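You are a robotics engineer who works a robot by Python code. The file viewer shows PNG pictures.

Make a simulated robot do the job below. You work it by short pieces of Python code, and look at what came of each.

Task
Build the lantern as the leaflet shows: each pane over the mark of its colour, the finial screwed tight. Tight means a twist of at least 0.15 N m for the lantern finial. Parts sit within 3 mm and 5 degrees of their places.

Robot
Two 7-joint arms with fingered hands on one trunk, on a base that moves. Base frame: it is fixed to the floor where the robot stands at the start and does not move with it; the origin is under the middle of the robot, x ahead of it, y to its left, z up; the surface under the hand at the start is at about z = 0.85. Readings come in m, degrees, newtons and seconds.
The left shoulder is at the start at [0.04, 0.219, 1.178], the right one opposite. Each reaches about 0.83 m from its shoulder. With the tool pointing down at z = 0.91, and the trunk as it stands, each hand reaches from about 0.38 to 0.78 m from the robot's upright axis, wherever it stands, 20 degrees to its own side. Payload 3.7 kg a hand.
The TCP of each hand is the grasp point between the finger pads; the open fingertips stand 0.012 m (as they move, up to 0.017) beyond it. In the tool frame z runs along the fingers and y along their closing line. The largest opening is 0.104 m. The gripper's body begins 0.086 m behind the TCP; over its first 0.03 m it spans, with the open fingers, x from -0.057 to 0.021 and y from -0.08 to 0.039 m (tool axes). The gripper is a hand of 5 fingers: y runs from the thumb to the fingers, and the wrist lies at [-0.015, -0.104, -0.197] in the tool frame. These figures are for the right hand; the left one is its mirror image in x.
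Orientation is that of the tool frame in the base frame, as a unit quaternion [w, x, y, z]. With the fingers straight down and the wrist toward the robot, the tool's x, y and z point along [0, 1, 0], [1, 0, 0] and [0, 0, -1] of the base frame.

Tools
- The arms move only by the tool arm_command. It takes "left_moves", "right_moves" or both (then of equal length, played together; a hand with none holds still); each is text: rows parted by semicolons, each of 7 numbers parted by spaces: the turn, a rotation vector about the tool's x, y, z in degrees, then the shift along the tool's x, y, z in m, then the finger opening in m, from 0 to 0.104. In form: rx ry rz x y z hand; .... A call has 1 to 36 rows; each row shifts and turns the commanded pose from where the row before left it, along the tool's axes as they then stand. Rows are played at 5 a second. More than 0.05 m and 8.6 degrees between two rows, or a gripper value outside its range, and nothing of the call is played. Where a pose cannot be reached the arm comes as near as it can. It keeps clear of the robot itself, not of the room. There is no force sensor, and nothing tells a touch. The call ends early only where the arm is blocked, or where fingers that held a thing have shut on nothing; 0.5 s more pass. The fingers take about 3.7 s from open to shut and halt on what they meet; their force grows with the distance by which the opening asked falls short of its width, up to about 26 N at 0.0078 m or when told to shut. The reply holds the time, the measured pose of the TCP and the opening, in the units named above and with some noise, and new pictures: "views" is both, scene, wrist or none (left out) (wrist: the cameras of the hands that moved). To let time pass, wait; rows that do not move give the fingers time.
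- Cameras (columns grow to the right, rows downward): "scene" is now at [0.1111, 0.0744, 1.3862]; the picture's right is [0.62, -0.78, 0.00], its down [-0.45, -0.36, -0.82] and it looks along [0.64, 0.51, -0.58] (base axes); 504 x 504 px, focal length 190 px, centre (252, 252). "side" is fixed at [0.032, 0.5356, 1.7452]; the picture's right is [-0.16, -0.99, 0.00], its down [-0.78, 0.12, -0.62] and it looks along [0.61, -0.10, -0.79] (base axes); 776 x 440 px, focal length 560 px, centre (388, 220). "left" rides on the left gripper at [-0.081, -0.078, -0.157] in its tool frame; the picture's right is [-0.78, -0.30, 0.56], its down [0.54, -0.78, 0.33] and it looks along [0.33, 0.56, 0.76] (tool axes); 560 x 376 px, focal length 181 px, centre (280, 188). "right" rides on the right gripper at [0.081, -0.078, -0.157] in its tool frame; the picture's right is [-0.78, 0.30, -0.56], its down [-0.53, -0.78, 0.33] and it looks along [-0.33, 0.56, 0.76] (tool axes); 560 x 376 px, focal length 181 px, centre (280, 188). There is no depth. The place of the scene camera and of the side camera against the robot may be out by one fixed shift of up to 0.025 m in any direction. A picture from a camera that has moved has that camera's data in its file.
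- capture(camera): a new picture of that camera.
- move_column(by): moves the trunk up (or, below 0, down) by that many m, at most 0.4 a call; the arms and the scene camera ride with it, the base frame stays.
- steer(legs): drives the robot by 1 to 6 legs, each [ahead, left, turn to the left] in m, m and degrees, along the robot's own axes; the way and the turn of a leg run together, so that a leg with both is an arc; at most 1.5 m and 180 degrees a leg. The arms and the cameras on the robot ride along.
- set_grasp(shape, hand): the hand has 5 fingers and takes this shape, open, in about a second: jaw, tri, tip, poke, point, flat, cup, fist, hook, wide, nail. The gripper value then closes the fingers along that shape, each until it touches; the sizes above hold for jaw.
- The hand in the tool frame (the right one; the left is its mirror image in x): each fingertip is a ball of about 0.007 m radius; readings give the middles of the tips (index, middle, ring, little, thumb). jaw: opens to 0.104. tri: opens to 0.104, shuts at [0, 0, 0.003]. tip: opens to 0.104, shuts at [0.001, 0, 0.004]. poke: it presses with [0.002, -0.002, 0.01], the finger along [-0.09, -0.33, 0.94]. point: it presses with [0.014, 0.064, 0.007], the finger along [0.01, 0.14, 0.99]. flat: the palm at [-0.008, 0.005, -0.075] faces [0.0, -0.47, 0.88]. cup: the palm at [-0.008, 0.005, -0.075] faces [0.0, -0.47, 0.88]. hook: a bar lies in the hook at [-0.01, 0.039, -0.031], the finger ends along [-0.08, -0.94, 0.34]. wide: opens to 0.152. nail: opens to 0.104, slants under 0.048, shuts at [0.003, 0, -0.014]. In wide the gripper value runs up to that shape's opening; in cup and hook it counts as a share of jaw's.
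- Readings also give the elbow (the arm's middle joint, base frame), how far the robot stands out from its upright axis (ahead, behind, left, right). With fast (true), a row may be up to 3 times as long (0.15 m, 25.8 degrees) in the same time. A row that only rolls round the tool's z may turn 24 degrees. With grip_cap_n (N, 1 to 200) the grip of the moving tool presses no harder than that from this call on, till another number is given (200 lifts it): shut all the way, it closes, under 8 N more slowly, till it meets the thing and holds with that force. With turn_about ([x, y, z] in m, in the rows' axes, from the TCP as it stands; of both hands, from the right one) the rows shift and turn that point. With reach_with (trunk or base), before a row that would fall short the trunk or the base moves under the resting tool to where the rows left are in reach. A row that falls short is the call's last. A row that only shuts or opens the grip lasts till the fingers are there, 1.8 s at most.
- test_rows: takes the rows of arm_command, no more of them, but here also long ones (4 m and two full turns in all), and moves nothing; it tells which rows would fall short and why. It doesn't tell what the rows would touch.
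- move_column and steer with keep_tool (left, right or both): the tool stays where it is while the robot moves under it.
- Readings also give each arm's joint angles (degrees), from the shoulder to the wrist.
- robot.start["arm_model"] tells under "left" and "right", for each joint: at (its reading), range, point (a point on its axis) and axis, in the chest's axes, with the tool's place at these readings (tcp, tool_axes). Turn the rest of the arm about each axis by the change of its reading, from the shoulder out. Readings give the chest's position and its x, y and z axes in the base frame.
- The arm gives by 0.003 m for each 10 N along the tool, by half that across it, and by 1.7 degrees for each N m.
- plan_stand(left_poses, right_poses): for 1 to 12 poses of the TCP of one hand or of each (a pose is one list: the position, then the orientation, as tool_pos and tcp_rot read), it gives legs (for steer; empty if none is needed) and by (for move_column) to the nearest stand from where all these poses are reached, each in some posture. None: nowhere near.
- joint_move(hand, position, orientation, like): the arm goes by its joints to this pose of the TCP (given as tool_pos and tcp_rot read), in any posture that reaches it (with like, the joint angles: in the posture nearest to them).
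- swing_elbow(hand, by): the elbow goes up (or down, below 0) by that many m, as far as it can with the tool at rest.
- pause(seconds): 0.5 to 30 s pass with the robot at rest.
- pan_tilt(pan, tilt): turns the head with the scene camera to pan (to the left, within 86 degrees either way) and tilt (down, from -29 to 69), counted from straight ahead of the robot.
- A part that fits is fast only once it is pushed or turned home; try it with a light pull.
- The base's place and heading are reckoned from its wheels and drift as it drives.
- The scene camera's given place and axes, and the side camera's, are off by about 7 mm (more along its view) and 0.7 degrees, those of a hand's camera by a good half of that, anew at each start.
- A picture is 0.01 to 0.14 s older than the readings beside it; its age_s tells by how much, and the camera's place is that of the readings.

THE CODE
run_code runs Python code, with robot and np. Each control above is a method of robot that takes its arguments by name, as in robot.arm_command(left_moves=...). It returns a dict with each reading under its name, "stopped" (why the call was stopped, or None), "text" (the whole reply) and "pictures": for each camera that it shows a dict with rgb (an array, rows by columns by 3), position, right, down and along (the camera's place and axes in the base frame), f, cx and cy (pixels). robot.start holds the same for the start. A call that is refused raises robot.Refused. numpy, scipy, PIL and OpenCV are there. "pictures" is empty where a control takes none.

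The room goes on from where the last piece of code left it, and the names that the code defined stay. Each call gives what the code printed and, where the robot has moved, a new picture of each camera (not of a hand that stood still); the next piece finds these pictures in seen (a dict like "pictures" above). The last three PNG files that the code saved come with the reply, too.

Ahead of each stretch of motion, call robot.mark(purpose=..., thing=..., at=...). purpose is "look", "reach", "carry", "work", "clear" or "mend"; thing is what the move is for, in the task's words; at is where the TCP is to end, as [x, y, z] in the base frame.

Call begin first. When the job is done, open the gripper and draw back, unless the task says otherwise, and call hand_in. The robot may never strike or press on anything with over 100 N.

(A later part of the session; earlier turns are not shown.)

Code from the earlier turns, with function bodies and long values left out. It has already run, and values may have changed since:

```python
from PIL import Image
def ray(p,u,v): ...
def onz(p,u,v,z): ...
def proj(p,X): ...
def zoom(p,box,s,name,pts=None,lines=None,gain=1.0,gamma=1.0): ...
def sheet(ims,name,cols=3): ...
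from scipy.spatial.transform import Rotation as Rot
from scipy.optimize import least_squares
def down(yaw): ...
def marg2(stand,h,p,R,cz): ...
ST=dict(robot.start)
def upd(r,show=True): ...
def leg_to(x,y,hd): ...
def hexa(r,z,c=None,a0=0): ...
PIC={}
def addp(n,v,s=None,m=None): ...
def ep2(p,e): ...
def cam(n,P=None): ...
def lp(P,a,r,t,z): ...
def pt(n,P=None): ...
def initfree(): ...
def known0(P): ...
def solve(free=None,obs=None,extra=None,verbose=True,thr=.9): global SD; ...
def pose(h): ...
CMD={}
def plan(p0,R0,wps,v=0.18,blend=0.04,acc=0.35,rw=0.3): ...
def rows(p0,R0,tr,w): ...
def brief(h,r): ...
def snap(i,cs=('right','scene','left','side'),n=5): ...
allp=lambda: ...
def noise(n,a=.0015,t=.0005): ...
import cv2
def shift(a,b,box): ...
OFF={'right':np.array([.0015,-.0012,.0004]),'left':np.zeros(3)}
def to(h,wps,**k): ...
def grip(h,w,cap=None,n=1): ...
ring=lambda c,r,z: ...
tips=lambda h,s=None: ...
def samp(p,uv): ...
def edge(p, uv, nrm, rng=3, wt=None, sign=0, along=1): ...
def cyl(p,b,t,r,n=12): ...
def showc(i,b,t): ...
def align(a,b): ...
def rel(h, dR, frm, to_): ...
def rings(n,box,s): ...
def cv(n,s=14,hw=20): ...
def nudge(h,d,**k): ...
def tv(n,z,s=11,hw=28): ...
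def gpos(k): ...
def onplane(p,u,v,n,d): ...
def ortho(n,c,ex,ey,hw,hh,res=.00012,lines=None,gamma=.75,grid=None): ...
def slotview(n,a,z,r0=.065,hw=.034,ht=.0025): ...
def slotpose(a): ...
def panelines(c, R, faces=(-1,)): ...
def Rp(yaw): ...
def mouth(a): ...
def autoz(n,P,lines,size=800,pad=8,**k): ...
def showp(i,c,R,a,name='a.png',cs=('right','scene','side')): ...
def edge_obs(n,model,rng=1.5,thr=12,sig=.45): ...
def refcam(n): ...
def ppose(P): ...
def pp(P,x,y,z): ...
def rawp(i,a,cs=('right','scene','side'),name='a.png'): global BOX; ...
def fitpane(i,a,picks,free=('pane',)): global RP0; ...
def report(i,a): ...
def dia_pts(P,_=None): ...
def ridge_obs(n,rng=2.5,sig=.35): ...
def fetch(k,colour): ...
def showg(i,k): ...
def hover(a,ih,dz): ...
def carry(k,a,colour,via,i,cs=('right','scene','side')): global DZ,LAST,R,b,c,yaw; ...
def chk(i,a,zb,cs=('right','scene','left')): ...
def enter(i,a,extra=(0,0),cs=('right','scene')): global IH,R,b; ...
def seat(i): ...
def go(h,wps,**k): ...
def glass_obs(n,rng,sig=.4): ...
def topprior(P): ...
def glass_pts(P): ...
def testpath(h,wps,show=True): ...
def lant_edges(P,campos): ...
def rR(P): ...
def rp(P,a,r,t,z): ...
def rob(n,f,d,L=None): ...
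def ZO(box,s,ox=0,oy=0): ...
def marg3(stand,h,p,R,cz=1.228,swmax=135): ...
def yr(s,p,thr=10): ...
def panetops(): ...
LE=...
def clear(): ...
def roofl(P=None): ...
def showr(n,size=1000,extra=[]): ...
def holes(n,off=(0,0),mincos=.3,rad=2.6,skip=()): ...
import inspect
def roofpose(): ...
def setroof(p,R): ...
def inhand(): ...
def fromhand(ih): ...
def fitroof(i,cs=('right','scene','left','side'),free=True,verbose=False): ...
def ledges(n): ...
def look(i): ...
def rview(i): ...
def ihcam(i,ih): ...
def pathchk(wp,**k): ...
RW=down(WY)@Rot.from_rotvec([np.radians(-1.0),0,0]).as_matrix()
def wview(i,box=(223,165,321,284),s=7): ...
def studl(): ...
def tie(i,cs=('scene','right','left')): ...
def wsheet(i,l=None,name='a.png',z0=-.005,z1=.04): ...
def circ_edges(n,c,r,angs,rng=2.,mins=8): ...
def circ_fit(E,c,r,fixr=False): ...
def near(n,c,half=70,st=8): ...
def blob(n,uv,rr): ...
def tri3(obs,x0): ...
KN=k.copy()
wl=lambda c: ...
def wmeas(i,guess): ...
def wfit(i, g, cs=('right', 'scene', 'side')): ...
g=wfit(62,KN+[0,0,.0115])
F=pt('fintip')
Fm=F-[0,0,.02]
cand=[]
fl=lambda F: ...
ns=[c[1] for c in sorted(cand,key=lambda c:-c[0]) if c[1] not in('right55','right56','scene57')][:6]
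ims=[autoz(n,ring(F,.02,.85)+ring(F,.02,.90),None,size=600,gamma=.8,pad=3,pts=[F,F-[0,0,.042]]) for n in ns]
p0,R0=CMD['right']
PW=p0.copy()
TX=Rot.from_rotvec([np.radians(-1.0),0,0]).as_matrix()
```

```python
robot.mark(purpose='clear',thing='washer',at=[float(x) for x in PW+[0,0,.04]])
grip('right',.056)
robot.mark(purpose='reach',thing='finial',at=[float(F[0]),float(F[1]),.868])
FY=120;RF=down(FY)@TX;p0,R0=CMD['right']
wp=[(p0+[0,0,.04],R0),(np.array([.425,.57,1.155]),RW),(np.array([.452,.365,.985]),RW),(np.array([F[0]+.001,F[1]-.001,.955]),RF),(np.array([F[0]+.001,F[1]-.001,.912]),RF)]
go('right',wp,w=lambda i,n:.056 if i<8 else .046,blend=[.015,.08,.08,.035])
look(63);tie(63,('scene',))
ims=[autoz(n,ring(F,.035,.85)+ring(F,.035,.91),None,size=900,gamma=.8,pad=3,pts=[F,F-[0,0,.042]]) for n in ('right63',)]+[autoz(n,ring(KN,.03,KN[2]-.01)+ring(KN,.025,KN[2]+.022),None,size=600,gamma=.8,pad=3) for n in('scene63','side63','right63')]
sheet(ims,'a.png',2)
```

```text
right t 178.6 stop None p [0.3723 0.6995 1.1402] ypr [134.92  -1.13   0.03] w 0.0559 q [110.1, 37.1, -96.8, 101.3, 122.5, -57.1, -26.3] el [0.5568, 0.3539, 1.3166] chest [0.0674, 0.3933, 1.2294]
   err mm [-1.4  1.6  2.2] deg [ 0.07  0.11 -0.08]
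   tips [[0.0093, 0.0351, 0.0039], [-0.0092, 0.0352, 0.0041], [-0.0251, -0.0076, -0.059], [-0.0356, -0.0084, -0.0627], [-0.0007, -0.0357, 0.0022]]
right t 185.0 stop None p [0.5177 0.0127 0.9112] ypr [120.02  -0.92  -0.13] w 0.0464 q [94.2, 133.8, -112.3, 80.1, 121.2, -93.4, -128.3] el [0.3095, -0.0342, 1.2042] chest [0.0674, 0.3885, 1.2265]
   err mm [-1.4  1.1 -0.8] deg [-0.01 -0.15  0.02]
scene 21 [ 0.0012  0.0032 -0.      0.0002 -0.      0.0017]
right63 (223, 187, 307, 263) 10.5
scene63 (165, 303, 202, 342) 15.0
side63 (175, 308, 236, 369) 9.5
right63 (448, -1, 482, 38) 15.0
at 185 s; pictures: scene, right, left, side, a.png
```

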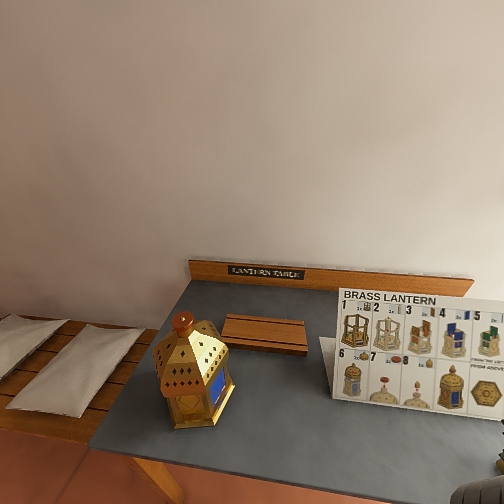

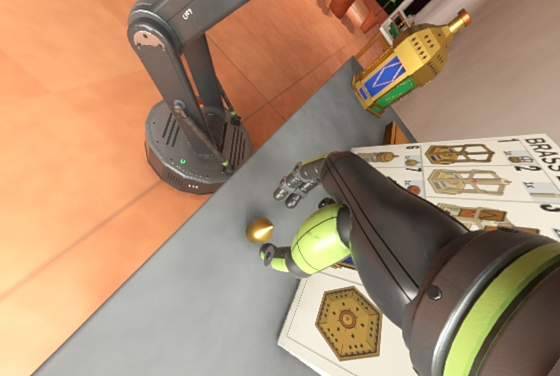

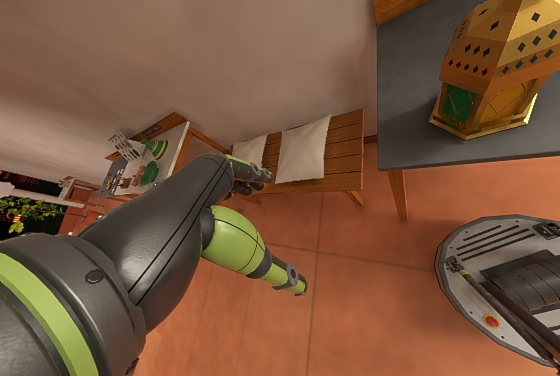

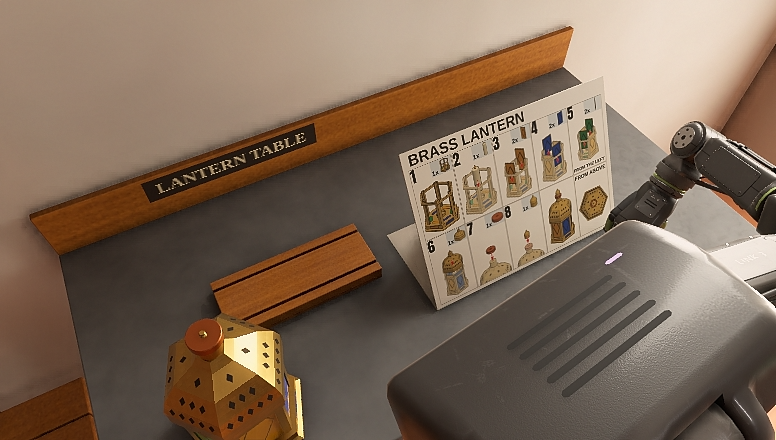

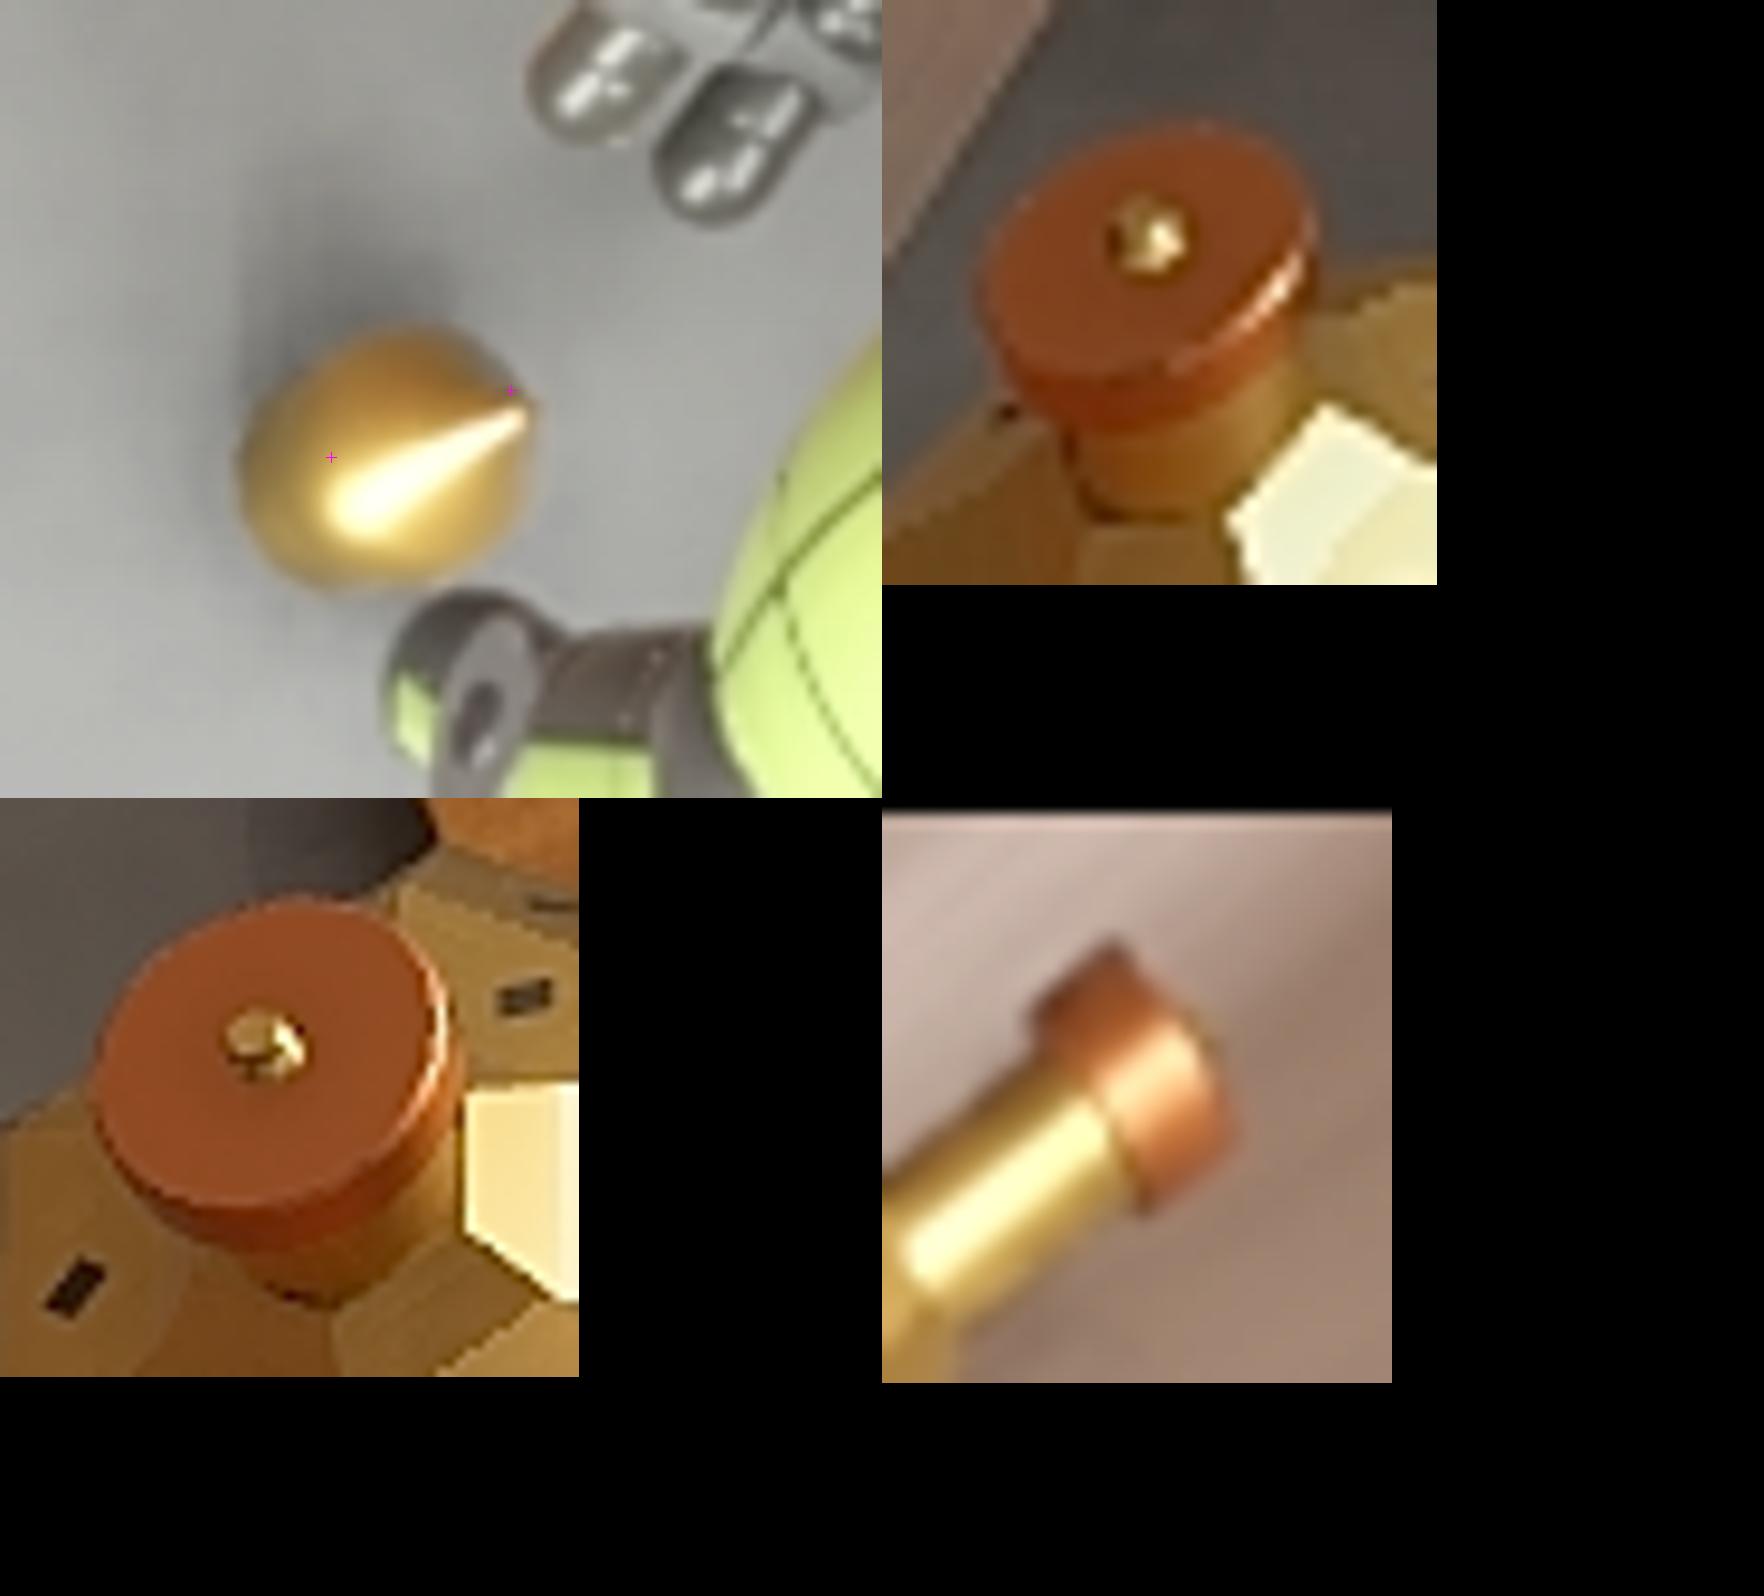

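```python
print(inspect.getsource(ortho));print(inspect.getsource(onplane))
lu=LE[0]-LE[4];lu/=np.linalg.norm(lu);lx=LE[-1]-LE[4];lx/=np.linalg.norm(lx);lnn=np.cross(lx,lu)
ims=[]
for n,uv in (('right55',(356,349)),('right57',(334,343))):
    p=cam(n);d=ray(p,*uv);c=p['position']+d*((LE[0]-p['position'])@lnn)/(d@lnn)
    s=np.arange(-.025,.025,.00006);t=np.arange(.03,-.03,-.00006);X=c+s[None,:,None]*lx+t[:,None,None]*lu
    q=proj(p,X.reshape(-1,3)).reshape(len(t),len(s),2).astype(np.float32)
    ims.append(Image.fromarray(cv2.remap(p['rgb'],q[...,0]-.5,q[...,1]-.5,cv2.INTER_CUBIC)))
sheet(ims,'a.png',2)
```

```text
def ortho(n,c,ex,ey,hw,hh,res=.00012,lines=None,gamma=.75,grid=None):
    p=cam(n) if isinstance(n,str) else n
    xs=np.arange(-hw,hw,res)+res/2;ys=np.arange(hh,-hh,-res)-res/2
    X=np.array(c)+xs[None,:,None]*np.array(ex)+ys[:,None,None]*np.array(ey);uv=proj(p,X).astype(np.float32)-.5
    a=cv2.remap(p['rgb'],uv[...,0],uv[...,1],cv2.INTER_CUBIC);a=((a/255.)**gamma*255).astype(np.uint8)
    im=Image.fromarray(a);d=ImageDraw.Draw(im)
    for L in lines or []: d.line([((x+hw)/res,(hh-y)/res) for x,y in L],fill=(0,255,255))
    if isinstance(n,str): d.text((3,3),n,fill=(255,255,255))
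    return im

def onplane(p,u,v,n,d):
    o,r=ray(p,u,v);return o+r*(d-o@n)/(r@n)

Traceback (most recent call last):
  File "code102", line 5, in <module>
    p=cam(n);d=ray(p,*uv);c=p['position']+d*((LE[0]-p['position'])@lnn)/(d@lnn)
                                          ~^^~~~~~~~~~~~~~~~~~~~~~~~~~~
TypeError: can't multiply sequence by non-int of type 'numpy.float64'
at 185 s; pictures: none, as the robot has not moved
```

```python
ims=[]
for n,uv in (('right55',(356,349)),('right57',(334,343))):
    c=onplane(cam(n),*uv,lnn,LE[0]@lnn);ims.append(ortho(n,c,lx,lu,.025,.03,res=.00006,gamma=1))
sheet(ims,'a.png',2)
```

```text
at 185 s; pictures: a.png
```

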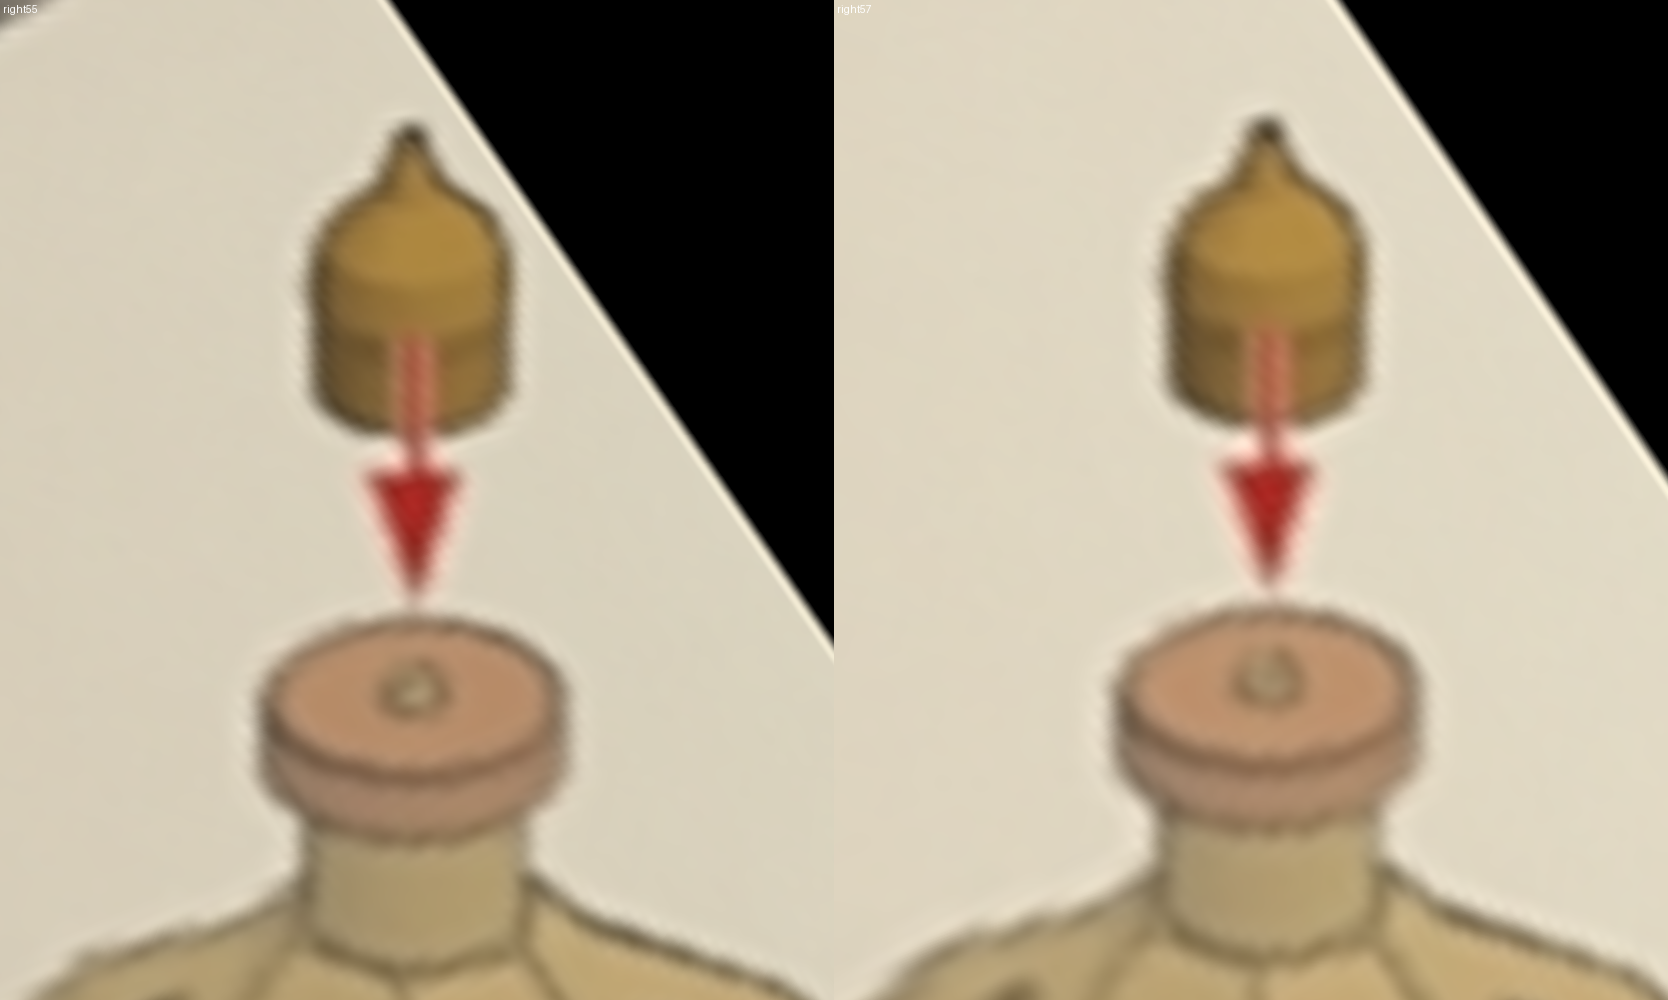

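```python
Fb=onz(cam('right63'),255.2,232.3,.8535);Ft=onz(cam('right63'),272.7,226.0,.8965);print(Fb,Ft,F)
Fc=(Fb+Ft)/2;Fc[2]=.8535
OFF['right']=np.array([-.0012,.0012,-.0003])
to('right',[(Fc+[0,0,.04],RF),(Fc+[0,0,.013],RF)],v=.06,blend=.01)
look(64)
def finl(b,ax=np.array([0,0,1.])):
    R=align([0,0,1],ax);rg=lambda r,z:[b+R@[r*np.cos(a),r*np.sin(a),z] for a in np.radians(np.arange(0,361,10))]
    return [rg(.014,0),rg(.014,.02),[b,b+ax*.0435]]
autoz('right64',ring(Fc,.04,.85)+ring(Fc,.03,.90),finl(Fc),size=1000,gamma=.9,pts=tips('right')).save('a.png')
print(ST['right_fingertips'])
```

```text
[0.5204 0.0125 0.8535] [0.5202 0.0123 0.8965] [0.5181 0.0126 0.8962]
right t 186.4 stop None p [0.5187 0.0129 0.8665] ypr [120.02  -0.92  -0.13] w 0.0464 q [99.9, 131.7, -120.9, 75.6, 119.6, -89.7, -131.5] el [0.3216, -0.0296, 1.185] chest [0.0676, 0.3884, 1.2265]
   err mm [-2.8  1.7 -0.3] deg [-0.01 -0.15  0.02]
right64 (227, 175, 331, 273) 9.5
[[0.0089, 0.0302, 0.0045], [-0.0091, 0.0301, 0.0037], [-0.0253, -0.0072, -0.0554], [-0.0352, -0.0078, -0.062], [0.0, -0.0307, 0.0036]]
at 186 s; pictures: scene, right, side, a.png
```

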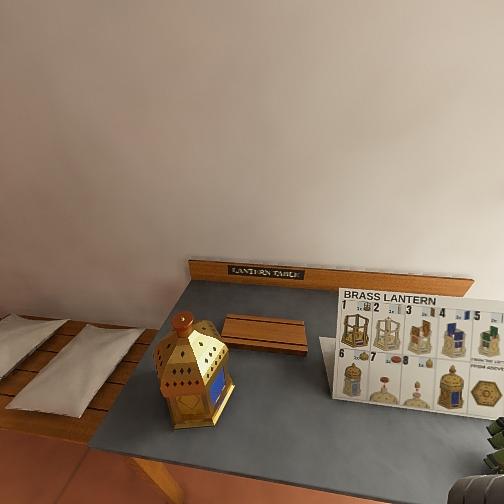

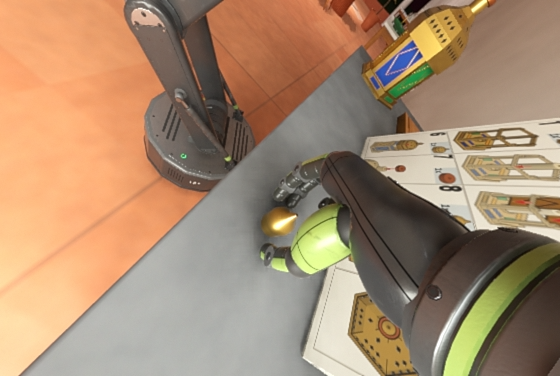

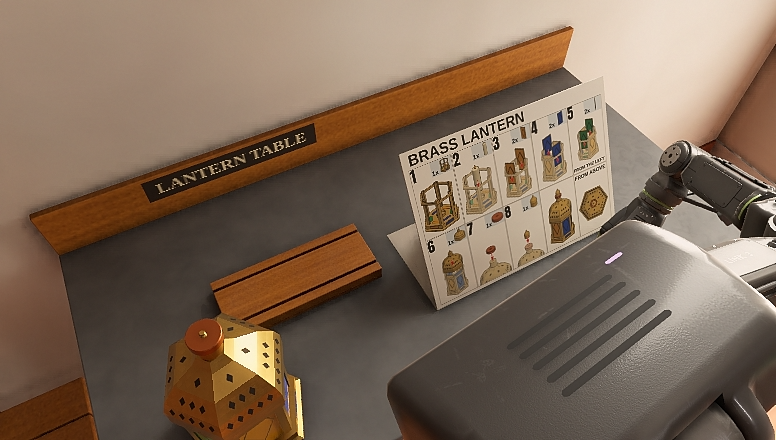

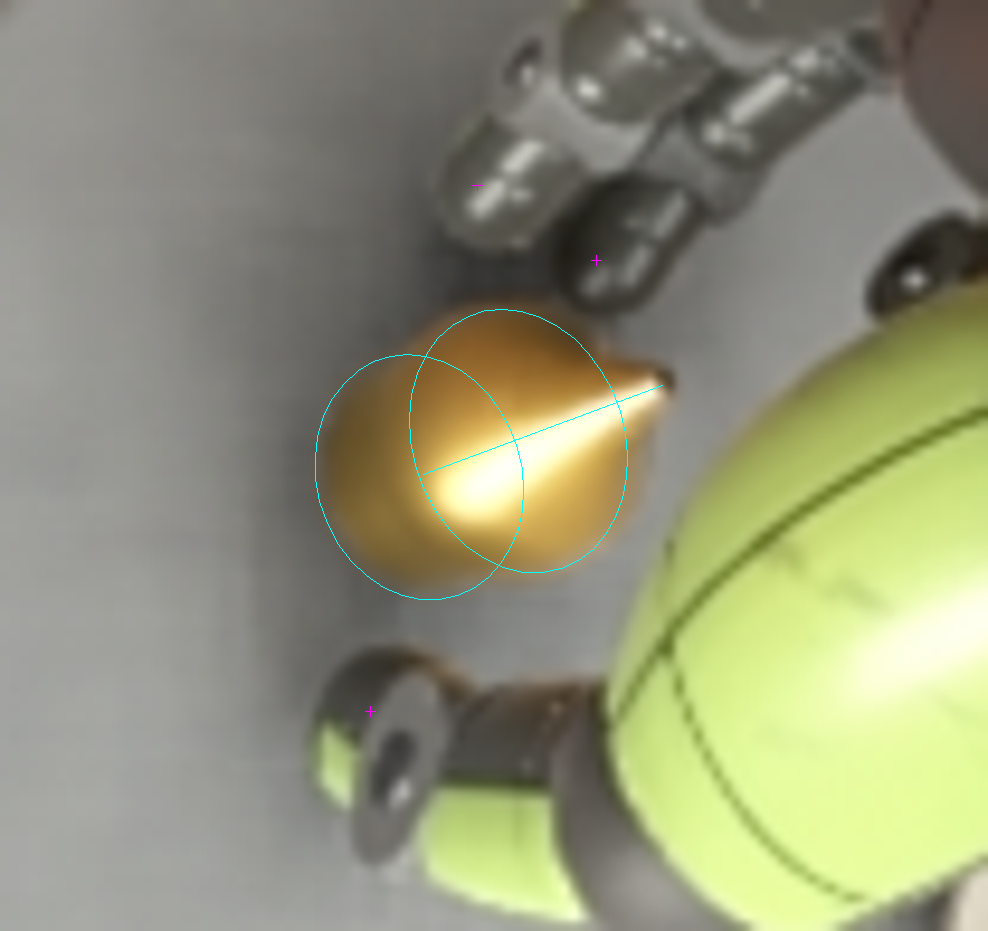

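```python
grip('right',0,cap=12)
look(65)
fv=lambda i:zoom(cam('right%d'%i),(235,175,325,270),9,None,gamma=.85)
sheet([fv(64),fv(65)],'a.png',2)
```

```text
right t 188.3 stop None p [0.5184 0.013  0.8667] ypr [120.02  -0.92  -0.13] w 0.022 q [99.9, 131.7, -120.9, 75.7, 119.6, -89.7, -131.5] el [0.3216, -0.0296, 1.185] chest [0.0675, 0.3885, 1.2265]
   err mm [-3.1  1.8 -0.1] deg [-0.01 -0.15  0.02]
   tips [[0.0093, 0.017, 0.0046], [-0.0087, 0.0173, 0.0042], [-0.0247, -0.0067, -0.0594], [-0.0355, -0.0059, -0.066], [-0.0005, -0.0193, 0.002]]
at 188 s; pictures: scene, right, side, a.png
```

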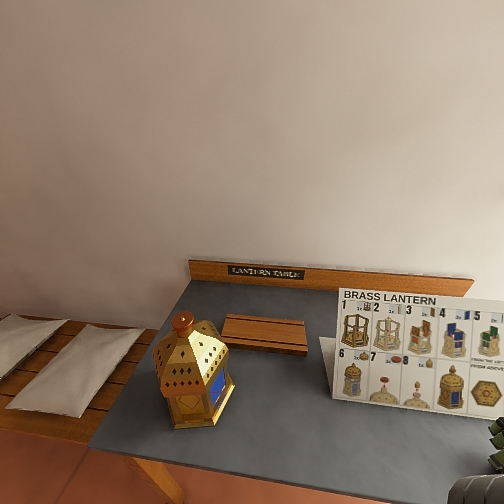

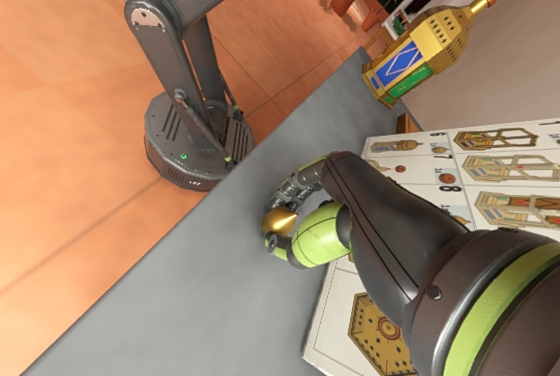

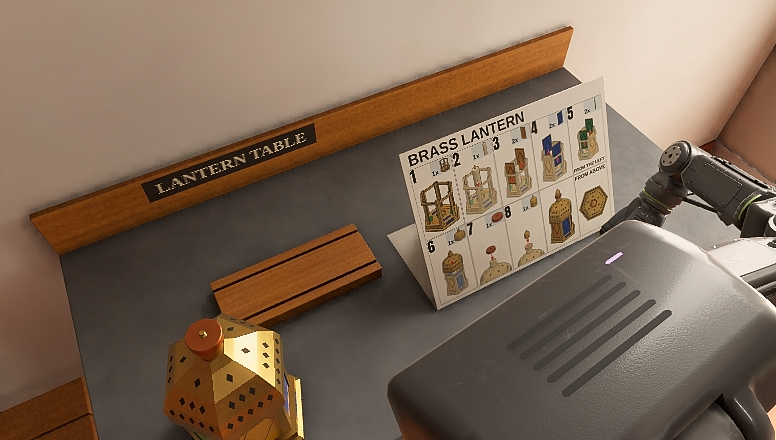

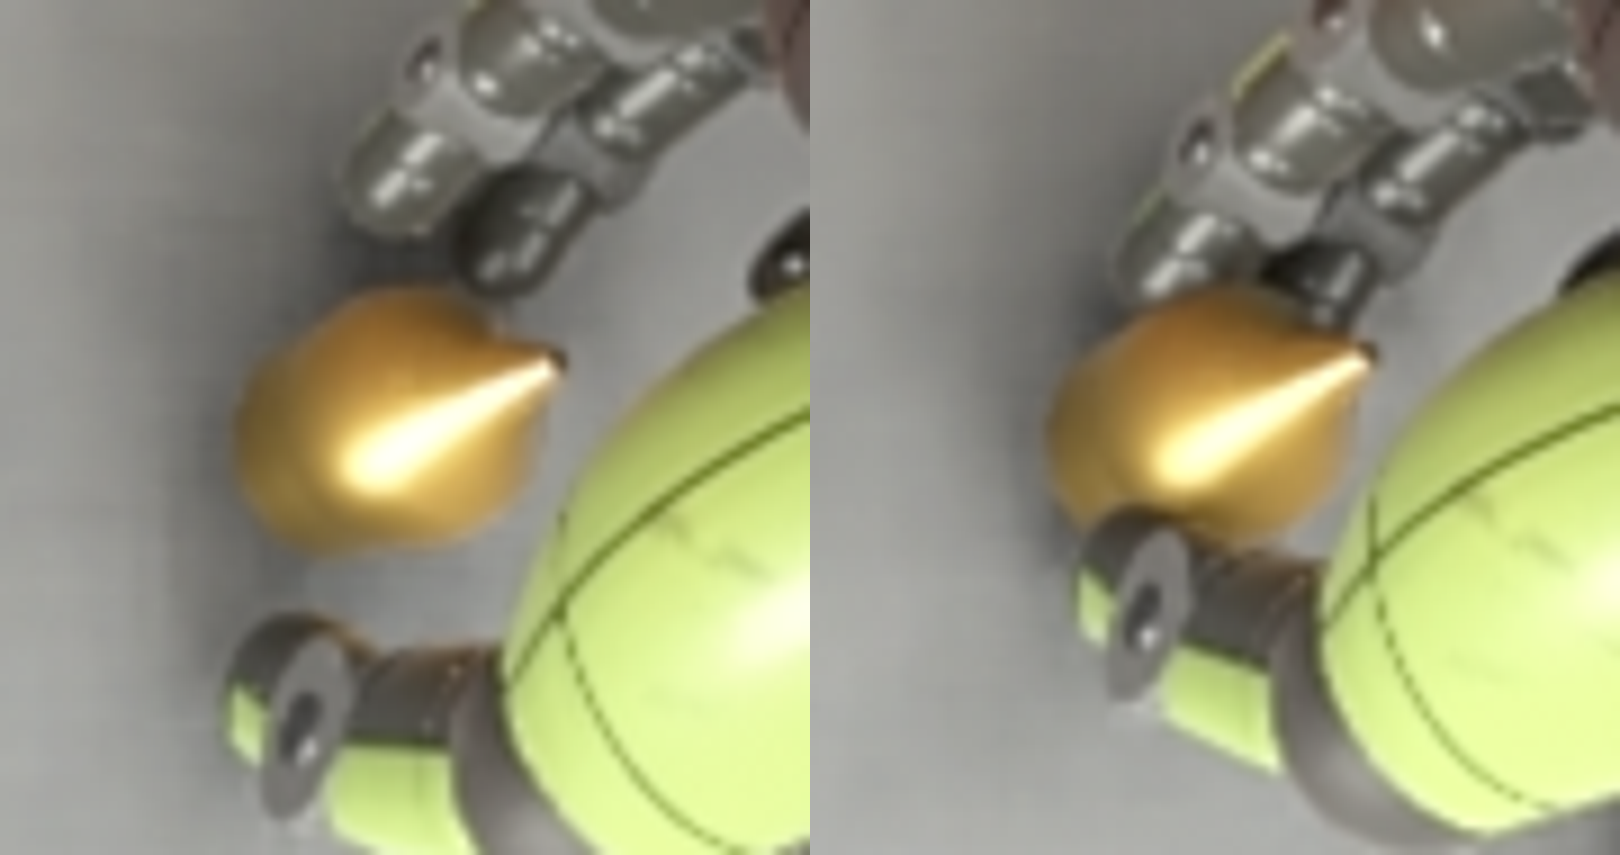

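```python
Fh=np.array([-.0012,-.0008,.013])
RS=down(150)@TX
OFF['right']=np.array([-.0012,.0022,0])
tp=np.array([KN[0],KN[1],1.150])-RS@Fh-OFF['right']
robot.mark(purpose='carry',thing='finial',at=[float(KN[0]),float(KN[1]),1.157])
p0,R0=CMD['right']
wp=[(p0+[0,0,.06],R0),(np.array([.45,.365,.985]),RW),(np.array([.42,.58,1.168]),down(143)@TX),(tp+[.004,-.01,.022],RS),(tp,RS)]
tr=pathchk(wp,blend=[.04,.08,.06,.02],acc=.22)
go('right',wp,blend=[.04,.08,.06,.02],acc=.22)
look(66);tie(66,('scene','right'))
p,R=pose('right');FB=p+R@Fh;print(FB-KN)
wsheet(66,finl(FB),z0=.005,z1=.06)
```

```text
28 rows; wrist-shoulder 0.281 leaflet 0.05 every row is in reach
right t 195.0 stop None p [0.3702 0.6998 1.1649] ypr [150.    -0.98   0.1 ] w 0.0211 q [105.6, 32.9, -87.8, 92.0, 128.5, -70.8, -41.9] el [0.5513, 0.3818, 1.3037] chest [0.0683, 0.3918, 1.2278]
   err mm [-0.2  0.5  1.9] deg [-0.09  0.03  0.  ]
scene 20 [ 0.0014  0.0031 -0.      0.0002 -0.0001  0.0018]
right 24 [ 0.0015  0.0006  0.0003 -0.0001 -0.0003  0.0006]
[ 0.001  -0.0018  0.0233]
right66 (238, 184, 322, 258) 7.5
scene66 (159, 288, 202, 338) 12.5
side66 (161, 288, 233, 364) 8.0
right66 (238, 184, 322, 258) 7.5
scene66 (159, 288, 202, 338) 12.5
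side66 (161, 288, 233, 364) 8.0
at 195 s; pictures: scene, right, left, side, a.png
```

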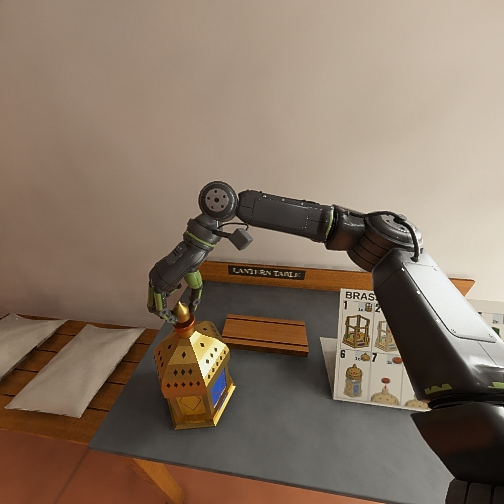

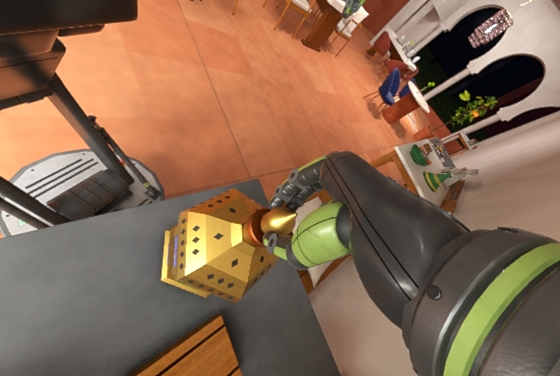

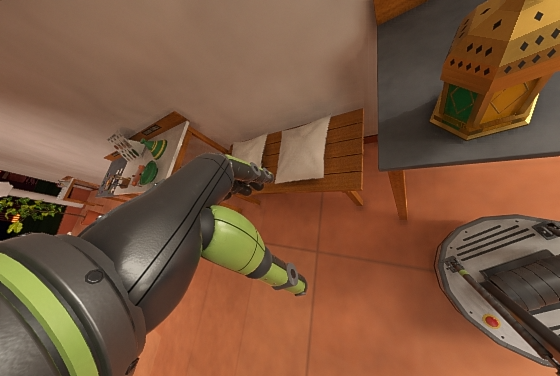

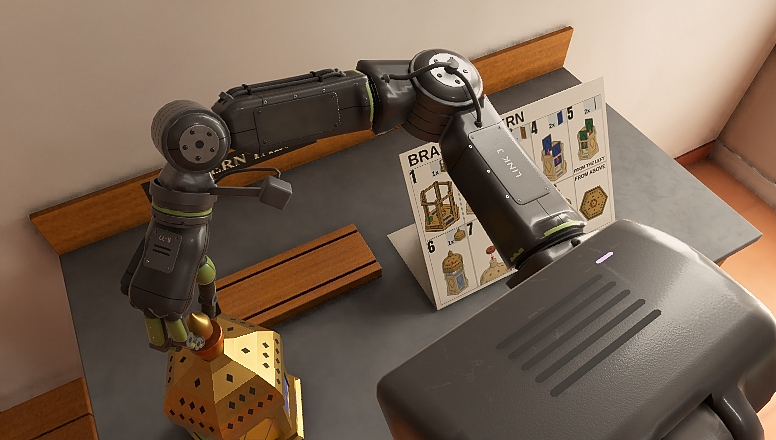

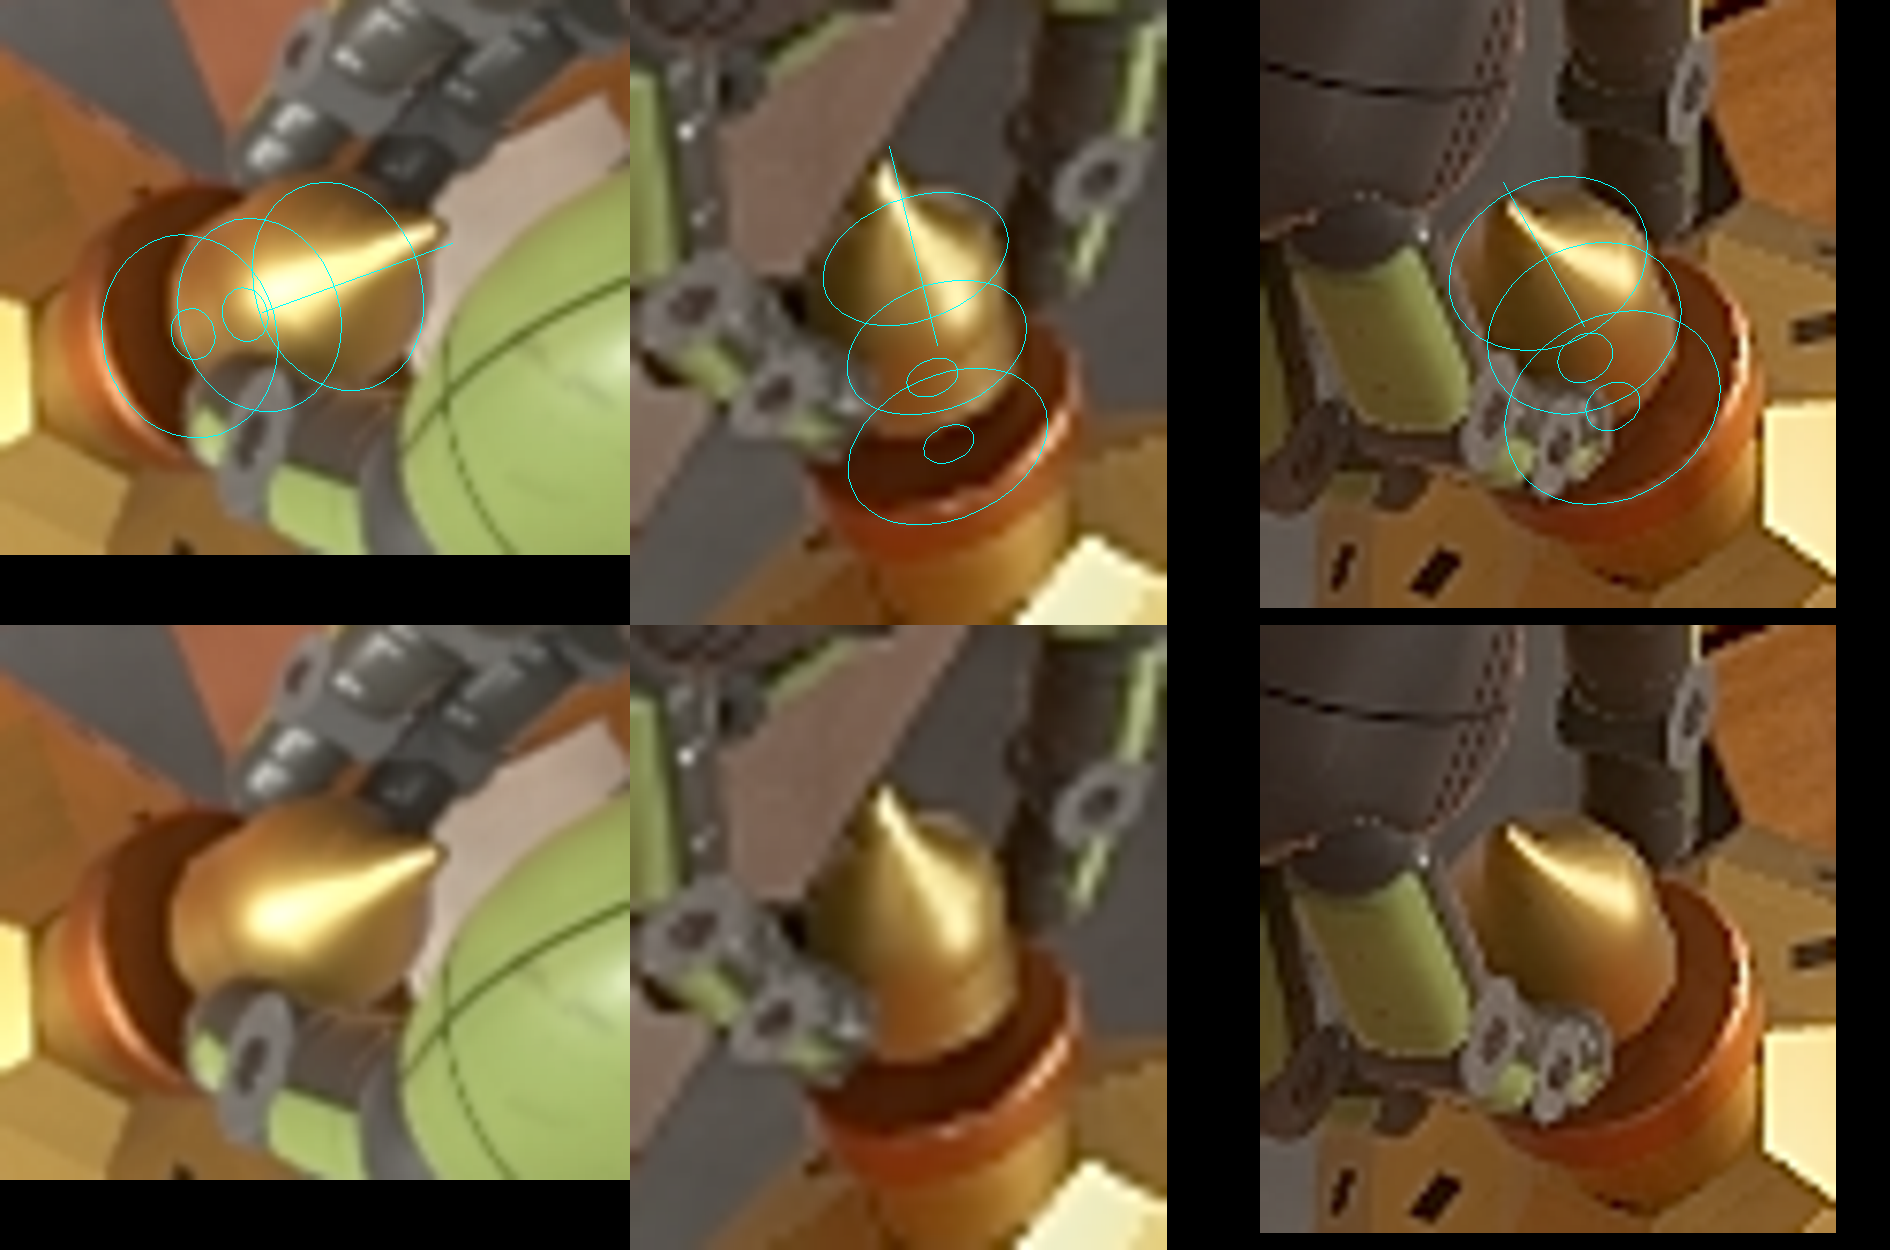

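```python
def arcs(n,c,a0,a1,st=5):
    d=cam(n)['position']-c;a=np.degrees(np.arctan2(d[1],d[0]));return np.arange(a+a0,a+a1+.1,st)
def fbase(i,g,r=.0138,fixr=False,rg={'right':(-75,5),'scene':(-25,75),'side':(10,85)}):
    for it in range(2):
        E=sum([circ_edges(c+str(i),g,r,arcs(c+str(i),g,*rg[c]),rng=2 if it==0 else 1.2) for c in rg],[])
        x=circ_fit(E,g,r,fixr);g=x[:3]
    for c in rg: print(c,np.round([(proj(cam(m),g+x[3]*np.array([np.cos(a),np.sin(a),0]))-uv)@nr for m,a,uv,nr in E if m==c+str(i)],1))
    print('base - knob mm',((g-KN)*1000).round(2));return g
FB=fbase(66,KN+[-.0005,-.001,.022])
FB2=fbase(66,FB,.0135,True)
FT=tri3([('right66',np.array((296.4,214.4))),('scene66',np.array((179.0,301.6))),('side66',np.array((191.4,313.4)))],FB+[0,0,.043]);print((FT-KN)*1000)
ax=(FT-FB2)/np.linalg.norm(FT-FB2)
def finl(b,ax=np.array([0,0,1.])):
    R=align([0,0,1],ax);rg=lambda r,z:[b+R@[r*np.cos(a),r*np.sin(a),z] for a in np.radians(np.arange(0,361,10))]
    return [rg(.0135,0),rg(.015,.019),rg(.0015,.043)]
def fsheet(i,l,name='a.png',z0=.012,z1=.066):
    ims=[autoz(n+str(i),ring(KN,.019,KN[2]+z0)+ring(KN,.019,KN[2]+.04)+ring(KN,.004,KN[2]+z1),ll,size=640,gamma=.7,pad=3) for ll in (l,None) for n in('right','scene','side')]
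    sheet(ims,name,3)
fsheet(66,finl(FB2,ax))
```

```text
circle [0.3699 0.7024 1.1476 0.0143] sd [0.26 0.66 0.28 0.61] n 54 med 0.42
circle [0.37   0.7026 1.1477 0.0145] sd [0.25 0.65 0.27 0.6 ] n 54 med 0.36
right [ 0.1  0.1  0.4  0.3  0.   0.  -0.   0.2  0.2  0.1 -0.  -0.   0.1  0.2
  0.3  0.2  0.1]
scene [-0.   0.1  0.1  0.1  0.  -0.1 -0.1  0.  -0.1  0.   0.   0.   0.  -0.
 -0.  -0.   0.1  0.1  0.  -0.2 -0.3]
side [-0.5 -0.2 -0.2 -0.3 -0.4 -0.4 -0.2 -0.2  0.2  0.1 -0.1 -0.2 -0.2  0.
  0.1 -0.1]
base - knob mm [-0.26  0.31 19.15]
circle [0.3697 0.7015 1.1478 0.0135] sd [0.17 0.15 0.29 0.01] n 54 med 0.43
circle [0.3697 0.7015 1.1477 0.0135] sd [0.17 0.14 0.3  0.01] n 54 med 0.4
right [ 0.2  0.3  0.5  0.3  0.   0.  -0.1  0.1  0.1  0.  -0.1 -0.1  0.   0.1
  0.3  0.3  0.2]
scene [ 0.1  0.2  0.2  0.1 -0.1 -0.1 -0.1  0.  -0.1  0.   0.   0.   0.   0.
  0.   0.   0.1  0.2  0.2  0.  -0.1]
side [-0.2 -0.1 -0.1 -0.3 -0.4 -0.4 -0.2 -0.2  0.1 -0.1 -0.2 -0.2 -0.2 -0.1
  0.1  0. ]
base - knob mm [-0.54 -0.76 19.16]
tri [0.369  0.7009 1.1931] res [ 0.18  0.1   0.01 -0.24  0.25  0.3 ]
[-1.2797 -1.4407 64.537 ]
right66 (250, 200, 306, 247) 11.0
scene66 (168, 295, 197, 331) 17.5
side66 (176, 305, 222, 353) 13.0
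right66 (250, 200, 306, 247) 11.0
scene66 (168, 295, 197, 331) 17.5
side66 (176, 305, 222, 353) 13.0
at 195 s; pictures: a.png
```

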